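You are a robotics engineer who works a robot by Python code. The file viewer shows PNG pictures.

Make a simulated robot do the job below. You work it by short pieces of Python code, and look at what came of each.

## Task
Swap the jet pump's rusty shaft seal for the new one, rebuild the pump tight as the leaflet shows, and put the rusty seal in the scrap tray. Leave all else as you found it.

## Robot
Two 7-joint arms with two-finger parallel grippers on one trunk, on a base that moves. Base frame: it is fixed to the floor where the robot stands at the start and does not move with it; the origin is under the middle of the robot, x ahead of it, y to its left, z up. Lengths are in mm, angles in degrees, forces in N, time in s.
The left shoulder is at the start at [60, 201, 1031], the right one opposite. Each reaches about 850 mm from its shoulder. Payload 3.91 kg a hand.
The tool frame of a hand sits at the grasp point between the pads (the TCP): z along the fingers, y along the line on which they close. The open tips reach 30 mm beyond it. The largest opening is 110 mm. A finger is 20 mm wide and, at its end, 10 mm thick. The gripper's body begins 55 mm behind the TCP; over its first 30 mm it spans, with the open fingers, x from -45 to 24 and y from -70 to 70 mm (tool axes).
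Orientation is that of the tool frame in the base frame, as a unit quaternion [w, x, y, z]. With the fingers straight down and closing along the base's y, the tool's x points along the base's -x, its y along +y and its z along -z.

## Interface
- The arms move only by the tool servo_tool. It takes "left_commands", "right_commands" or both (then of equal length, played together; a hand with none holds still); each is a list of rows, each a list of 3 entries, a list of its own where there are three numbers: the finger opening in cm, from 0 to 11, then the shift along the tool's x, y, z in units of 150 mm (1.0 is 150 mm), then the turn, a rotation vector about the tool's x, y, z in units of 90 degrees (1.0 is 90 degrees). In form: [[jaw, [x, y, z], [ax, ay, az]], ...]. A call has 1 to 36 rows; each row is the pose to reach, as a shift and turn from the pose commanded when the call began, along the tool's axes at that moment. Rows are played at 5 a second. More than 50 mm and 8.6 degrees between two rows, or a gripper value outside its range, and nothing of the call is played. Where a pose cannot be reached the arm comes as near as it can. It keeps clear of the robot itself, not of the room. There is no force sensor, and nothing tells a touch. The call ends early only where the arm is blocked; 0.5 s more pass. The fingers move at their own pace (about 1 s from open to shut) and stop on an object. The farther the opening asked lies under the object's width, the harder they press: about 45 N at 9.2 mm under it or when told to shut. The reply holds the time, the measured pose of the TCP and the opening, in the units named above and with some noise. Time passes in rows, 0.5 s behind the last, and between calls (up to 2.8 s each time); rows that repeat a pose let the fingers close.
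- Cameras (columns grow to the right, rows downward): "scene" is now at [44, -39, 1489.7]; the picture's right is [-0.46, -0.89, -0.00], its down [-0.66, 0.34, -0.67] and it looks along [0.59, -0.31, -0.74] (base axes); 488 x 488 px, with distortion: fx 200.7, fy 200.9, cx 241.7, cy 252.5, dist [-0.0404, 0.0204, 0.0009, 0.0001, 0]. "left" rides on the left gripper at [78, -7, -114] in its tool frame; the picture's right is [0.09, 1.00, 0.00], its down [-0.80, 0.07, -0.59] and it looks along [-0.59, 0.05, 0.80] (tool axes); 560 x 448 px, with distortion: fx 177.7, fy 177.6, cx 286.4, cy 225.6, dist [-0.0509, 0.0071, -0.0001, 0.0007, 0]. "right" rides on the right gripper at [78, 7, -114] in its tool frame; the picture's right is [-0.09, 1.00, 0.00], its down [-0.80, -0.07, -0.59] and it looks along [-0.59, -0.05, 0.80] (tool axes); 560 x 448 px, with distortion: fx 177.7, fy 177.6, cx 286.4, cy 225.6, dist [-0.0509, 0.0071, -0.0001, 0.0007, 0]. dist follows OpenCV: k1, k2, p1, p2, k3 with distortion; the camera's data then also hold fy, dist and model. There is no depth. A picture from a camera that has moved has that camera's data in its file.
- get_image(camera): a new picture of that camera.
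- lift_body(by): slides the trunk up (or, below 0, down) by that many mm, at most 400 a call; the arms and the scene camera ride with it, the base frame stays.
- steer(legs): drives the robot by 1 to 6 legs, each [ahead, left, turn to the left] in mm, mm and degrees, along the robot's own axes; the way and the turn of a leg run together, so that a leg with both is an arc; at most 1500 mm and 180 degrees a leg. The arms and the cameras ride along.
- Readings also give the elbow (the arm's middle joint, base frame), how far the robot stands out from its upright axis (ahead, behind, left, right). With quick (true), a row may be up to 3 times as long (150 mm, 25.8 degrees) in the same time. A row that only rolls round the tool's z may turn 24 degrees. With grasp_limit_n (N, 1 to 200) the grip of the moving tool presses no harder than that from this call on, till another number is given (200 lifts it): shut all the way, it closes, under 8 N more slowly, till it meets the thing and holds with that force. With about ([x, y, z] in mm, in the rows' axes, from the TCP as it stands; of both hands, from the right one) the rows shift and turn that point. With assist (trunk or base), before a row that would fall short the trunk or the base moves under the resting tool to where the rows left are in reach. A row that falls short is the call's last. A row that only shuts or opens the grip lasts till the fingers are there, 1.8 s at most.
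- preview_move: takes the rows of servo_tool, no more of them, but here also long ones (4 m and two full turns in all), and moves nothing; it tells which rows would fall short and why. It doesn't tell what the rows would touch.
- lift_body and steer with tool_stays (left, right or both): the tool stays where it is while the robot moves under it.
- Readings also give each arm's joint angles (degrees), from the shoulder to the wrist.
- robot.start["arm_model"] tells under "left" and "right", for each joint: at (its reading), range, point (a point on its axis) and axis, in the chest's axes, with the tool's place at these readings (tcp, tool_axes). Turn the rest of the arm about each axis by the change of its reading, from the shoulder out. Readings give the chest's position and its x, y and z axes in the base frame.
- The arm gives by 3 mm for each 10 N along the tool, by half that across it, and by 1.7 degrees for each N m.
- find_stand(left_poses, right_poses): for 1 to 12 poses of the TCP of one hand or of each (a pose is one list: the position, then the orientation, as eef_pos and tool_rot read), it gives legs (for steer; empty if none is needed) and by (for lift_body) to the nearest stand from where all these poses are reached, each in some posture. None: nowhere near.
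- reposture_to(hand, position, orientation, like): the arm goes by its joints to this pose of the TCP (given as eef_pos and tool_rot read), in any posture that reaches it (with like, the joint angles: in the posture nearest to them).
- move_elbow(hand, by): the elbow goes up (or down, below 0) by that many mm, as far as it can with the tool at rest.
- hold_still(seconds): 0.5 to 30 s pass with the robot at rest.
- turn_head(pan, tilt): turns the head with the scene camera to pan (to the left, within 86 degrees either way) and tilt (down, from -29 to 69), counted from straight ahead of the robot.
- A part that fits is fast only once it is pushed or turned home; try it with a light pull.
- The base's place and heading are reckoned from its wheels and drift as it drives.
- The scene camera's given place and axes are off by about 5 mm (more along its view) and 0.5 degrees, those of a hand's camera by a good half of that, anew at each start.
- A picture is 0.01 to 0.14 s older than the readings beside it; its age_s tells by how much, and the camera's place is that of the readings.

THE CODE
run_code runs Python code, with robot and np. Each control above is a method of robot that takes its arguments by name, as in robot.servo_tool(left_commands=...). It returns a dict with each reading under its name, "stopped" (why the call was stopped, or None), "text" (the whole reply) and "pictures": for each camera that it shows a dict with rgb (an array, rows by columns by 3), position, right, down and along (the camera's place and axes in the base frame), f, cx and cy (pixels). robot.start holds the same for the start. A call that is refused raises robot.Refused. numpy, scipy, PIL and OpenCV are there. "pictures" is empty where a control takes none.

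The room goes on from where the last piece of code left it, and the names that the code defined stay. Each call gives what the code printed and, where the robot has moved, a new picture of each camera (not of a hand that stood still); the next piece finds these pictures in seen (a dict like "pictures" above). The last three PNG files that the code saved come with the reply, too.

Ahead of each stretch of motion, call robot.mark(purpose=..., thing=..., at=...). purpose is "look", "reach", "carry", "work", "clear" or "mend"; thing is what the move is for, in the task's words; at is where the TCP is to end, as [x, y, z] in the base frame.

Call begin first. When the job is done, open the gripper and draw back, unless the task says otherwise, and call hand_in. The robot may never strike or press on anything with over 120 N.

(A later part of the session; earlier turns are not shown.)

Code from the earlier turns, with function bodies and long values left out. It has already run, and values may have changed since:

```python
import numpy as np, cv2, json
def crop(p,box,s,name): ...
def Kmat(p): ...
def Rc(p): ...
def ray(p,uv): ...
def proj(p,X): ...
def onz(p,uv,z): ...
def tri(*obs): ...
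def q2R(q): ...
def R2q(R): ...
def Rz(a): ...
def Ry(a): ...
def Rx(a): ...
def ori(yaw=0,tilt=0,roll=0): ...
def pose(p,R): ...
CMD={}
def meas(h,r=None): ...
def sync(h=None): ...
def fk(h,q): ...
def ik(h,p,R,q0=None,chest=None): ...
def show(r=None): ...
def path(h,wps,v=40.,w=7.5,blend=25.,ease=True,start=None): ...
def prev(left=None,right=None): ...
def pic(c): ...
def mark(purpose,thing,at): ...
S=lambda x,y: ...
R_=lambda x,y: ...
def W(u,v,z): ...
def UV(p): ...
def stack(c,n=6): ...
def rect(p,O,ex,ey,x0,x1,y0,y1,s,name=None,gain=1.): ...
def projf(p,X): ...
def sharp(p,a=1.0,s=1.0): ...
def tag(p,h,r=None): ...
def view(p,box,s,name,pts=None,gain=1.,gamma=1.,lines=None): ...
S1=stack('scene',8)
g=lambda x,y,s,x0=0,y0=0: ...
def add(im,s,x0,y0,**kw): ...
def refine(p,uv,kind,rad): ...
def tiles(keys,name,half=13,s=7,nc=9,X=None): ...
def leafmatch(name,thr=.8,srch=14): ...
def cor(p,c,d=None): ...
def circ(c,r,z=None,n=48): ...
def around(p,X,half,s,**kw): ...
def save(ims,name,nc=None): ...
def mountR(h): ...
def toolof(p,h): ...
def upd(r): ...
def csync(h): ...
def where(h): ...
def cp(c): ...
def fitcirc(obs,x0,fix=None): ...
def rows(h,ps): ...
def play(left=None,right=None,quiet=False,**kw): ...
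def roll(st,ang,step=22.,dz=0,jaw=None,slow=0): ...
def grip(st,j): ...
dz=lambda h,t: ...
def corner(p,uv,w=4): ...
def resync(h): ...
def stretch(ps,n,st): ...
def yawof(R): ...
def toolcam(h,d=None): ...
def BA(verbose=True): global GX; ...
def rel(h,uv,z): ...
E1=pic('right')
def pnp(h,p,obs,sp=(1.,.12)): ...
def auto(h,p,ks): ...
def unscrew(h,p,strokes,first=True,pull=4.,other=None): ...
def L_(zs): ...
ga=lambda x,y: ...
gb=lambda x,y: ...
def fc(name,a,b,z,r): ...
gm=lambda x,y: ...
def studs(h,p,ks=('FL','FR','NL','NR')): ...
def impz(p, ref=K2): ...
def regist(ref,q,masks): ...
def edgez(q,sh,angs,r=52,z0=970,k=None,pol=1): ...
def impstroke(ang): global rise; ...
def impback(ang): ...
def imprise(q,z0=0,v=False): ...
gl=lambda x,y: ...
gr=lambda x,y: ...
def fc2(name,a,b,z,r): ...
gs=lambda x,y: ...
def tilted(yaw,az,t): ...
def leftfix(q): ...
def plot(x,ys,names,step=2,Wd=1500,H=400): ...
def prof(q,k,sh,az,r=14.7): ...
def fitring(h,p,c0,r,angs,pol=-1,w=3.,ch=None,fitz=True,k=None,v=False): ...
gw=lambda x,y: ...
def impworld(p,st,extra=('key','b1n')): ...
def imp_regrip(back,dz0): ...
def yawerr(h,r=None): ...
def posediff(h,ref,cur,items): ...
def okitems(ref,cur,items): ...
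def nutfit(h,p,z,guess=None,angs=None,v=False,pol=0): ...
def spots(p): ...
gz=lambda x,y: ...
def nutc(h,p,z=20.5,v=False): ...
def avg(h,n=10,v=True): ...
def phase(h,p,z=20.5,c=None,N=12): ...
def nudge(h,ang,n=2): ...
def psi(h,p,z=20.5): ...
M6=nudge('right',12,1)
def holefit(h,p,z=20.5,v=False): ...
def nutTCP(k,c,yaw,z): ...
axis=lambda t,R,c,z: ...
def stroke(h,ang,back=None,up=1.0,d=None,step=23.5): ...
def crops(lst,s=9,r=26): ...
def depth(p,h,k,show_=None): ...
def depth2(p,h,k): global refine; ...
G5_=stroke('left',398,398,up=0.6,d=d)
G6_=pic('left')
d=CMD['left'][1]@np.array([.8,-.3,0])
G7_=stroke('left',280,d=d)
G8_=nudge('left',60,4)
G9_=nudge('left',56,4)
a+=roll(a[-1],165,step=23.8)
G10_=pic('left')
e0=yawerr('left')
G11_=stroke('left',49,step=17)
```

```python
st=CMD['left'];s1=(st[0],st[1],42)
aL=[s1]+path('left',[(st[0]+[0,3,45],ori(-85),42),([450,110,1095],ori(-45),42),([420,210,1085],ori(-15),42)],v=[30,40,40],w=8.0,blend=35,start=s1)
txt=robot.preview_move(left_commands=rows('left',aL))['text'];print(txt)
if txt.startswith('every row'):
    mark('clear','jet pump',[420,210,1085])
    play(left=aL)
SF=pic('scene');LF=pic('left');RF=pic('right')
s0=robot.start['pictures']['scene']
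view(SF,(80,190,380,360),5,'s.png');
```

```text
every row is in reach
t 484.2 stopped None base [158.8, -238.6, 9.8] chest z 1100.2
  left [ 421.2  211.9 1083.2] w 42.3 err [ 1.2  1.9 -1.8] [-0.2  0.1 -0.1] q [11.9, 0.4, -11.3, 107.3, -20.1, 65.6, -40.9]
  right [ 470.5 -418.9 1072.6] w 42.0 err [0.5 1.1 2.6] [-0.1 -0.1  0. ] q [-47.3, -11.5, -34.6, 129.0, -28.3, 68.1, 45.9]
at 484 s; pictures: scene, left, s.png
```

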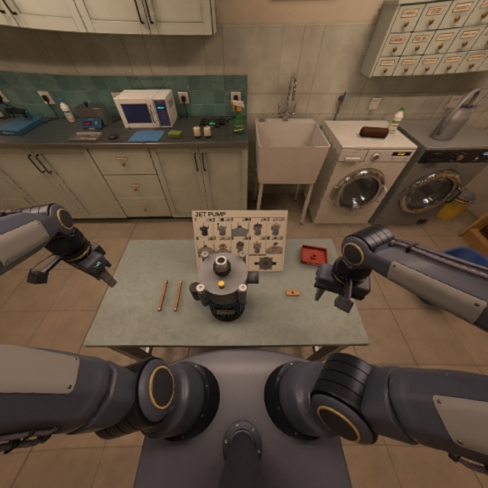

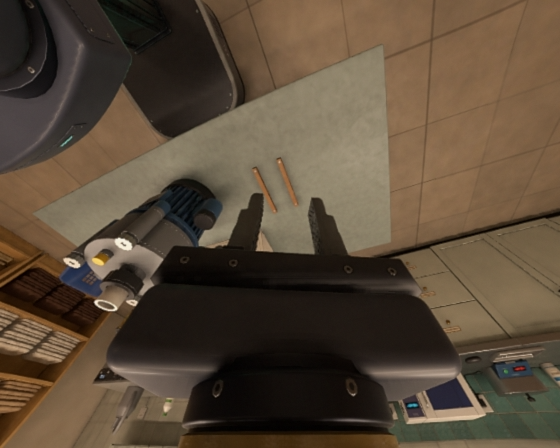

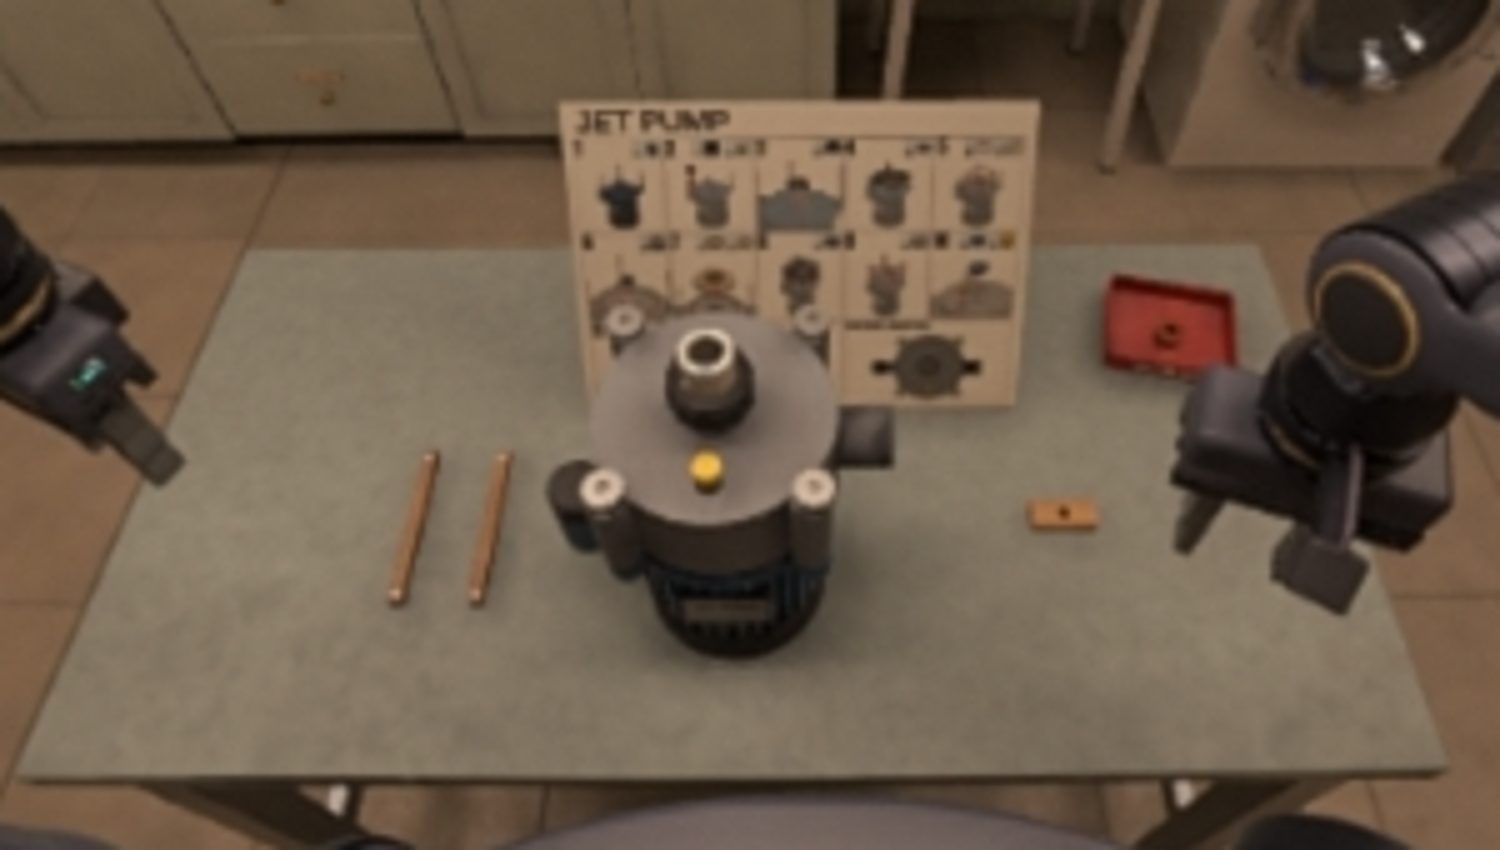

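```python
for n in('As','S1','S2','S3'): print(n,np.round(globals()[n]['position']),np.round(globals()[n]['along'],2))
print(np.round(SF['position']),np.round(SF['along'],2))
save([view(S1,(80,190,380,360),3,None),view(SF,(80,190,380,360),3,None)],'s.png')
save([view(E1,(100,0,460,230),3,None),view(M6,(100,0,460,230),3,None)],'k.png',1)
save([view(RF,(380,70,560,260),5,None,gamma=.75),view(LF,(50,150,230,340),5,None,gamma=.75)],'r.png')
```

```text
As [ 672. -136. 1059.] [ 0.91  0.22 -0.36]
S1 [ 207. -228. 1554.] [ 0.61  0.11 -0.79]
S2 [ 207. -228. 1554.] [ 0.61  0.11 -0.79]
S3 [ 202. -226. 1560.] [ 0.6   0.1  -0.79]
[ 206. -227. 1553.] [ 0.61  0.11 -0.79]
at 484 s; pictures: s.png, k.png, r.png
```

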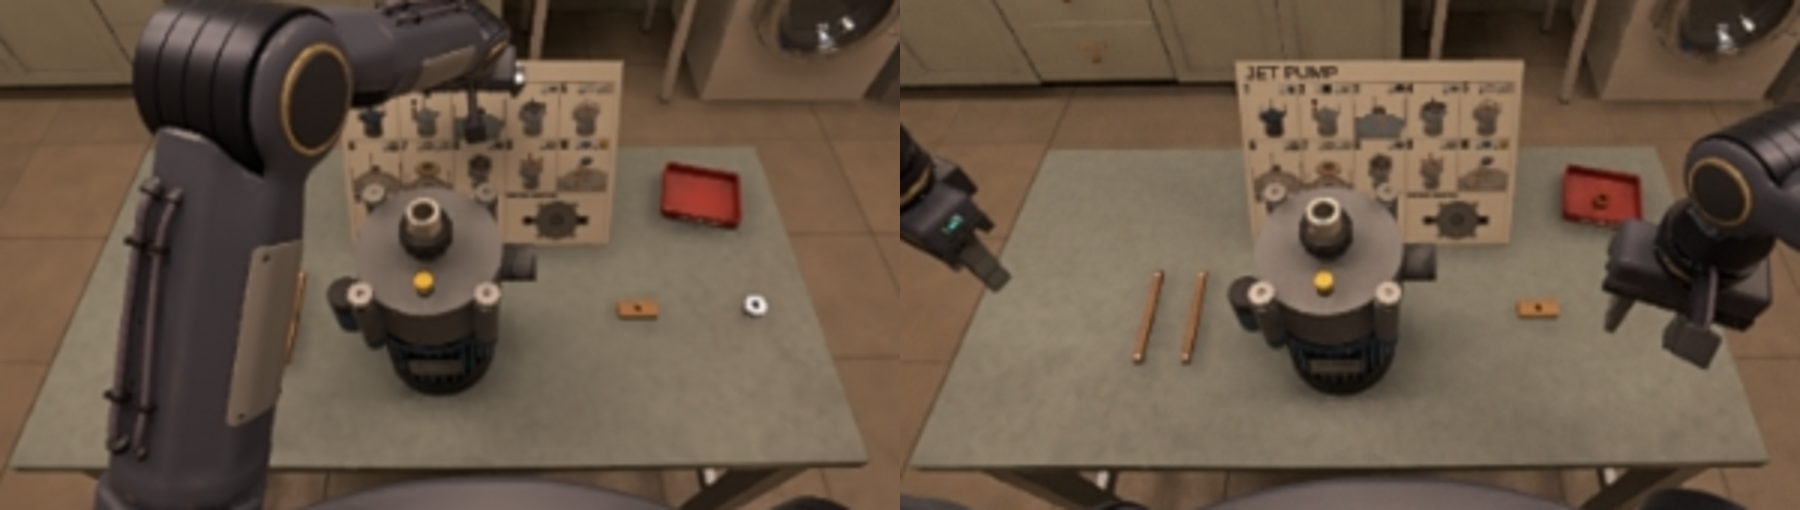

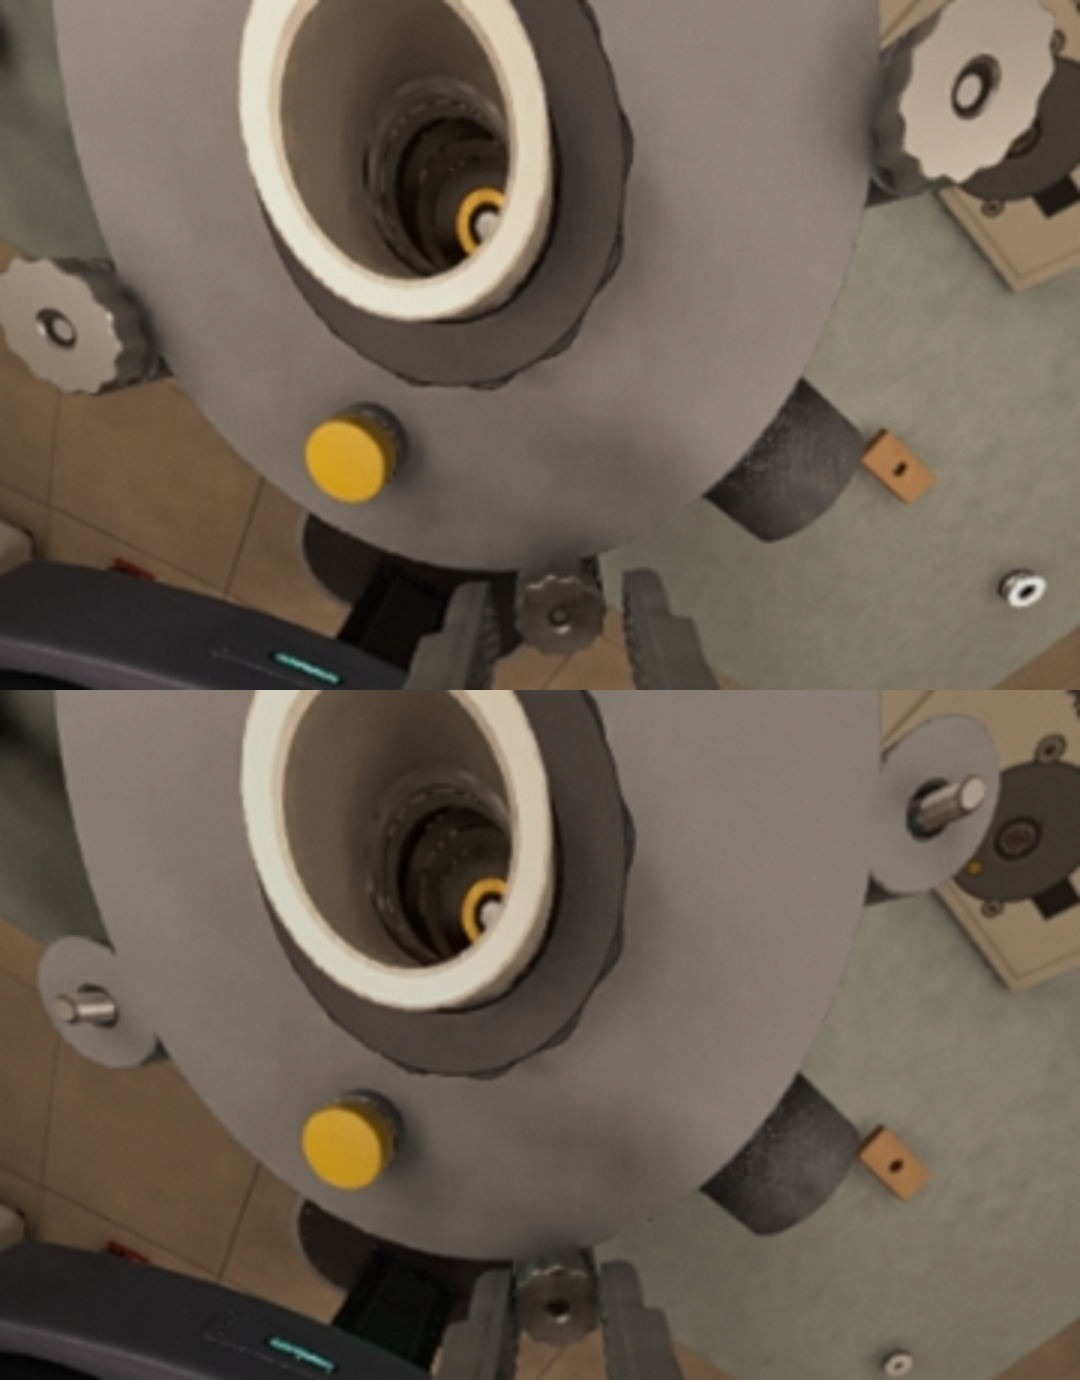

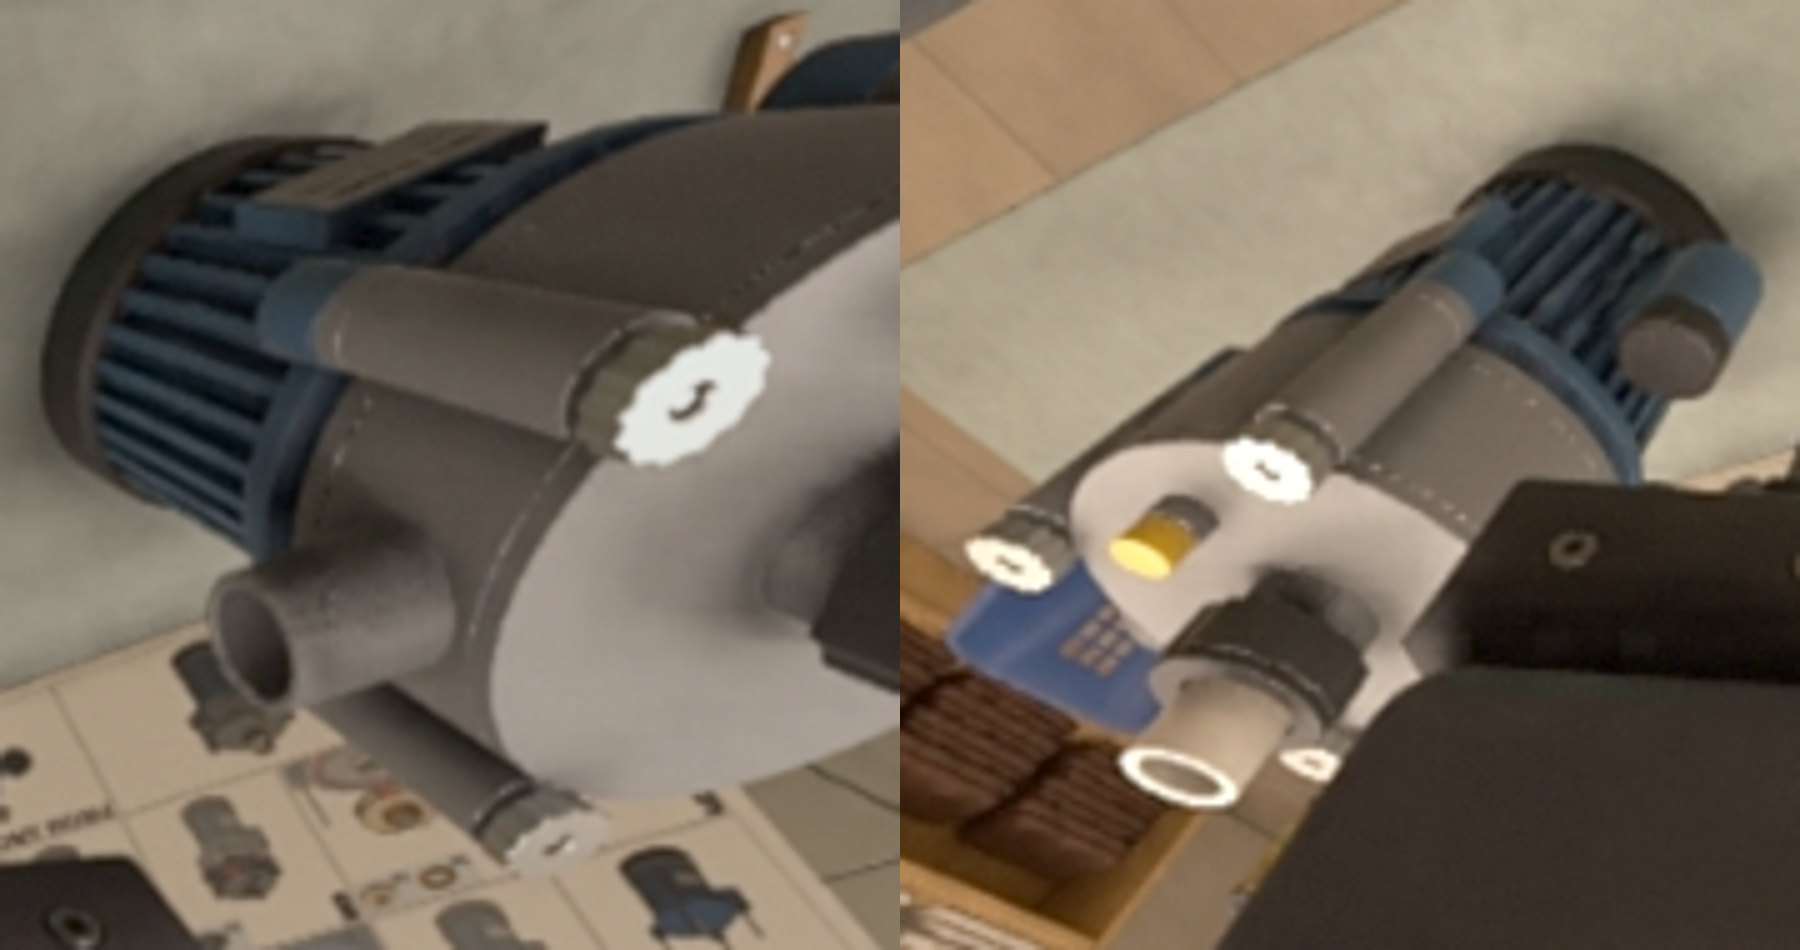

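Request:
hand_in()

```text
Handed in.
```

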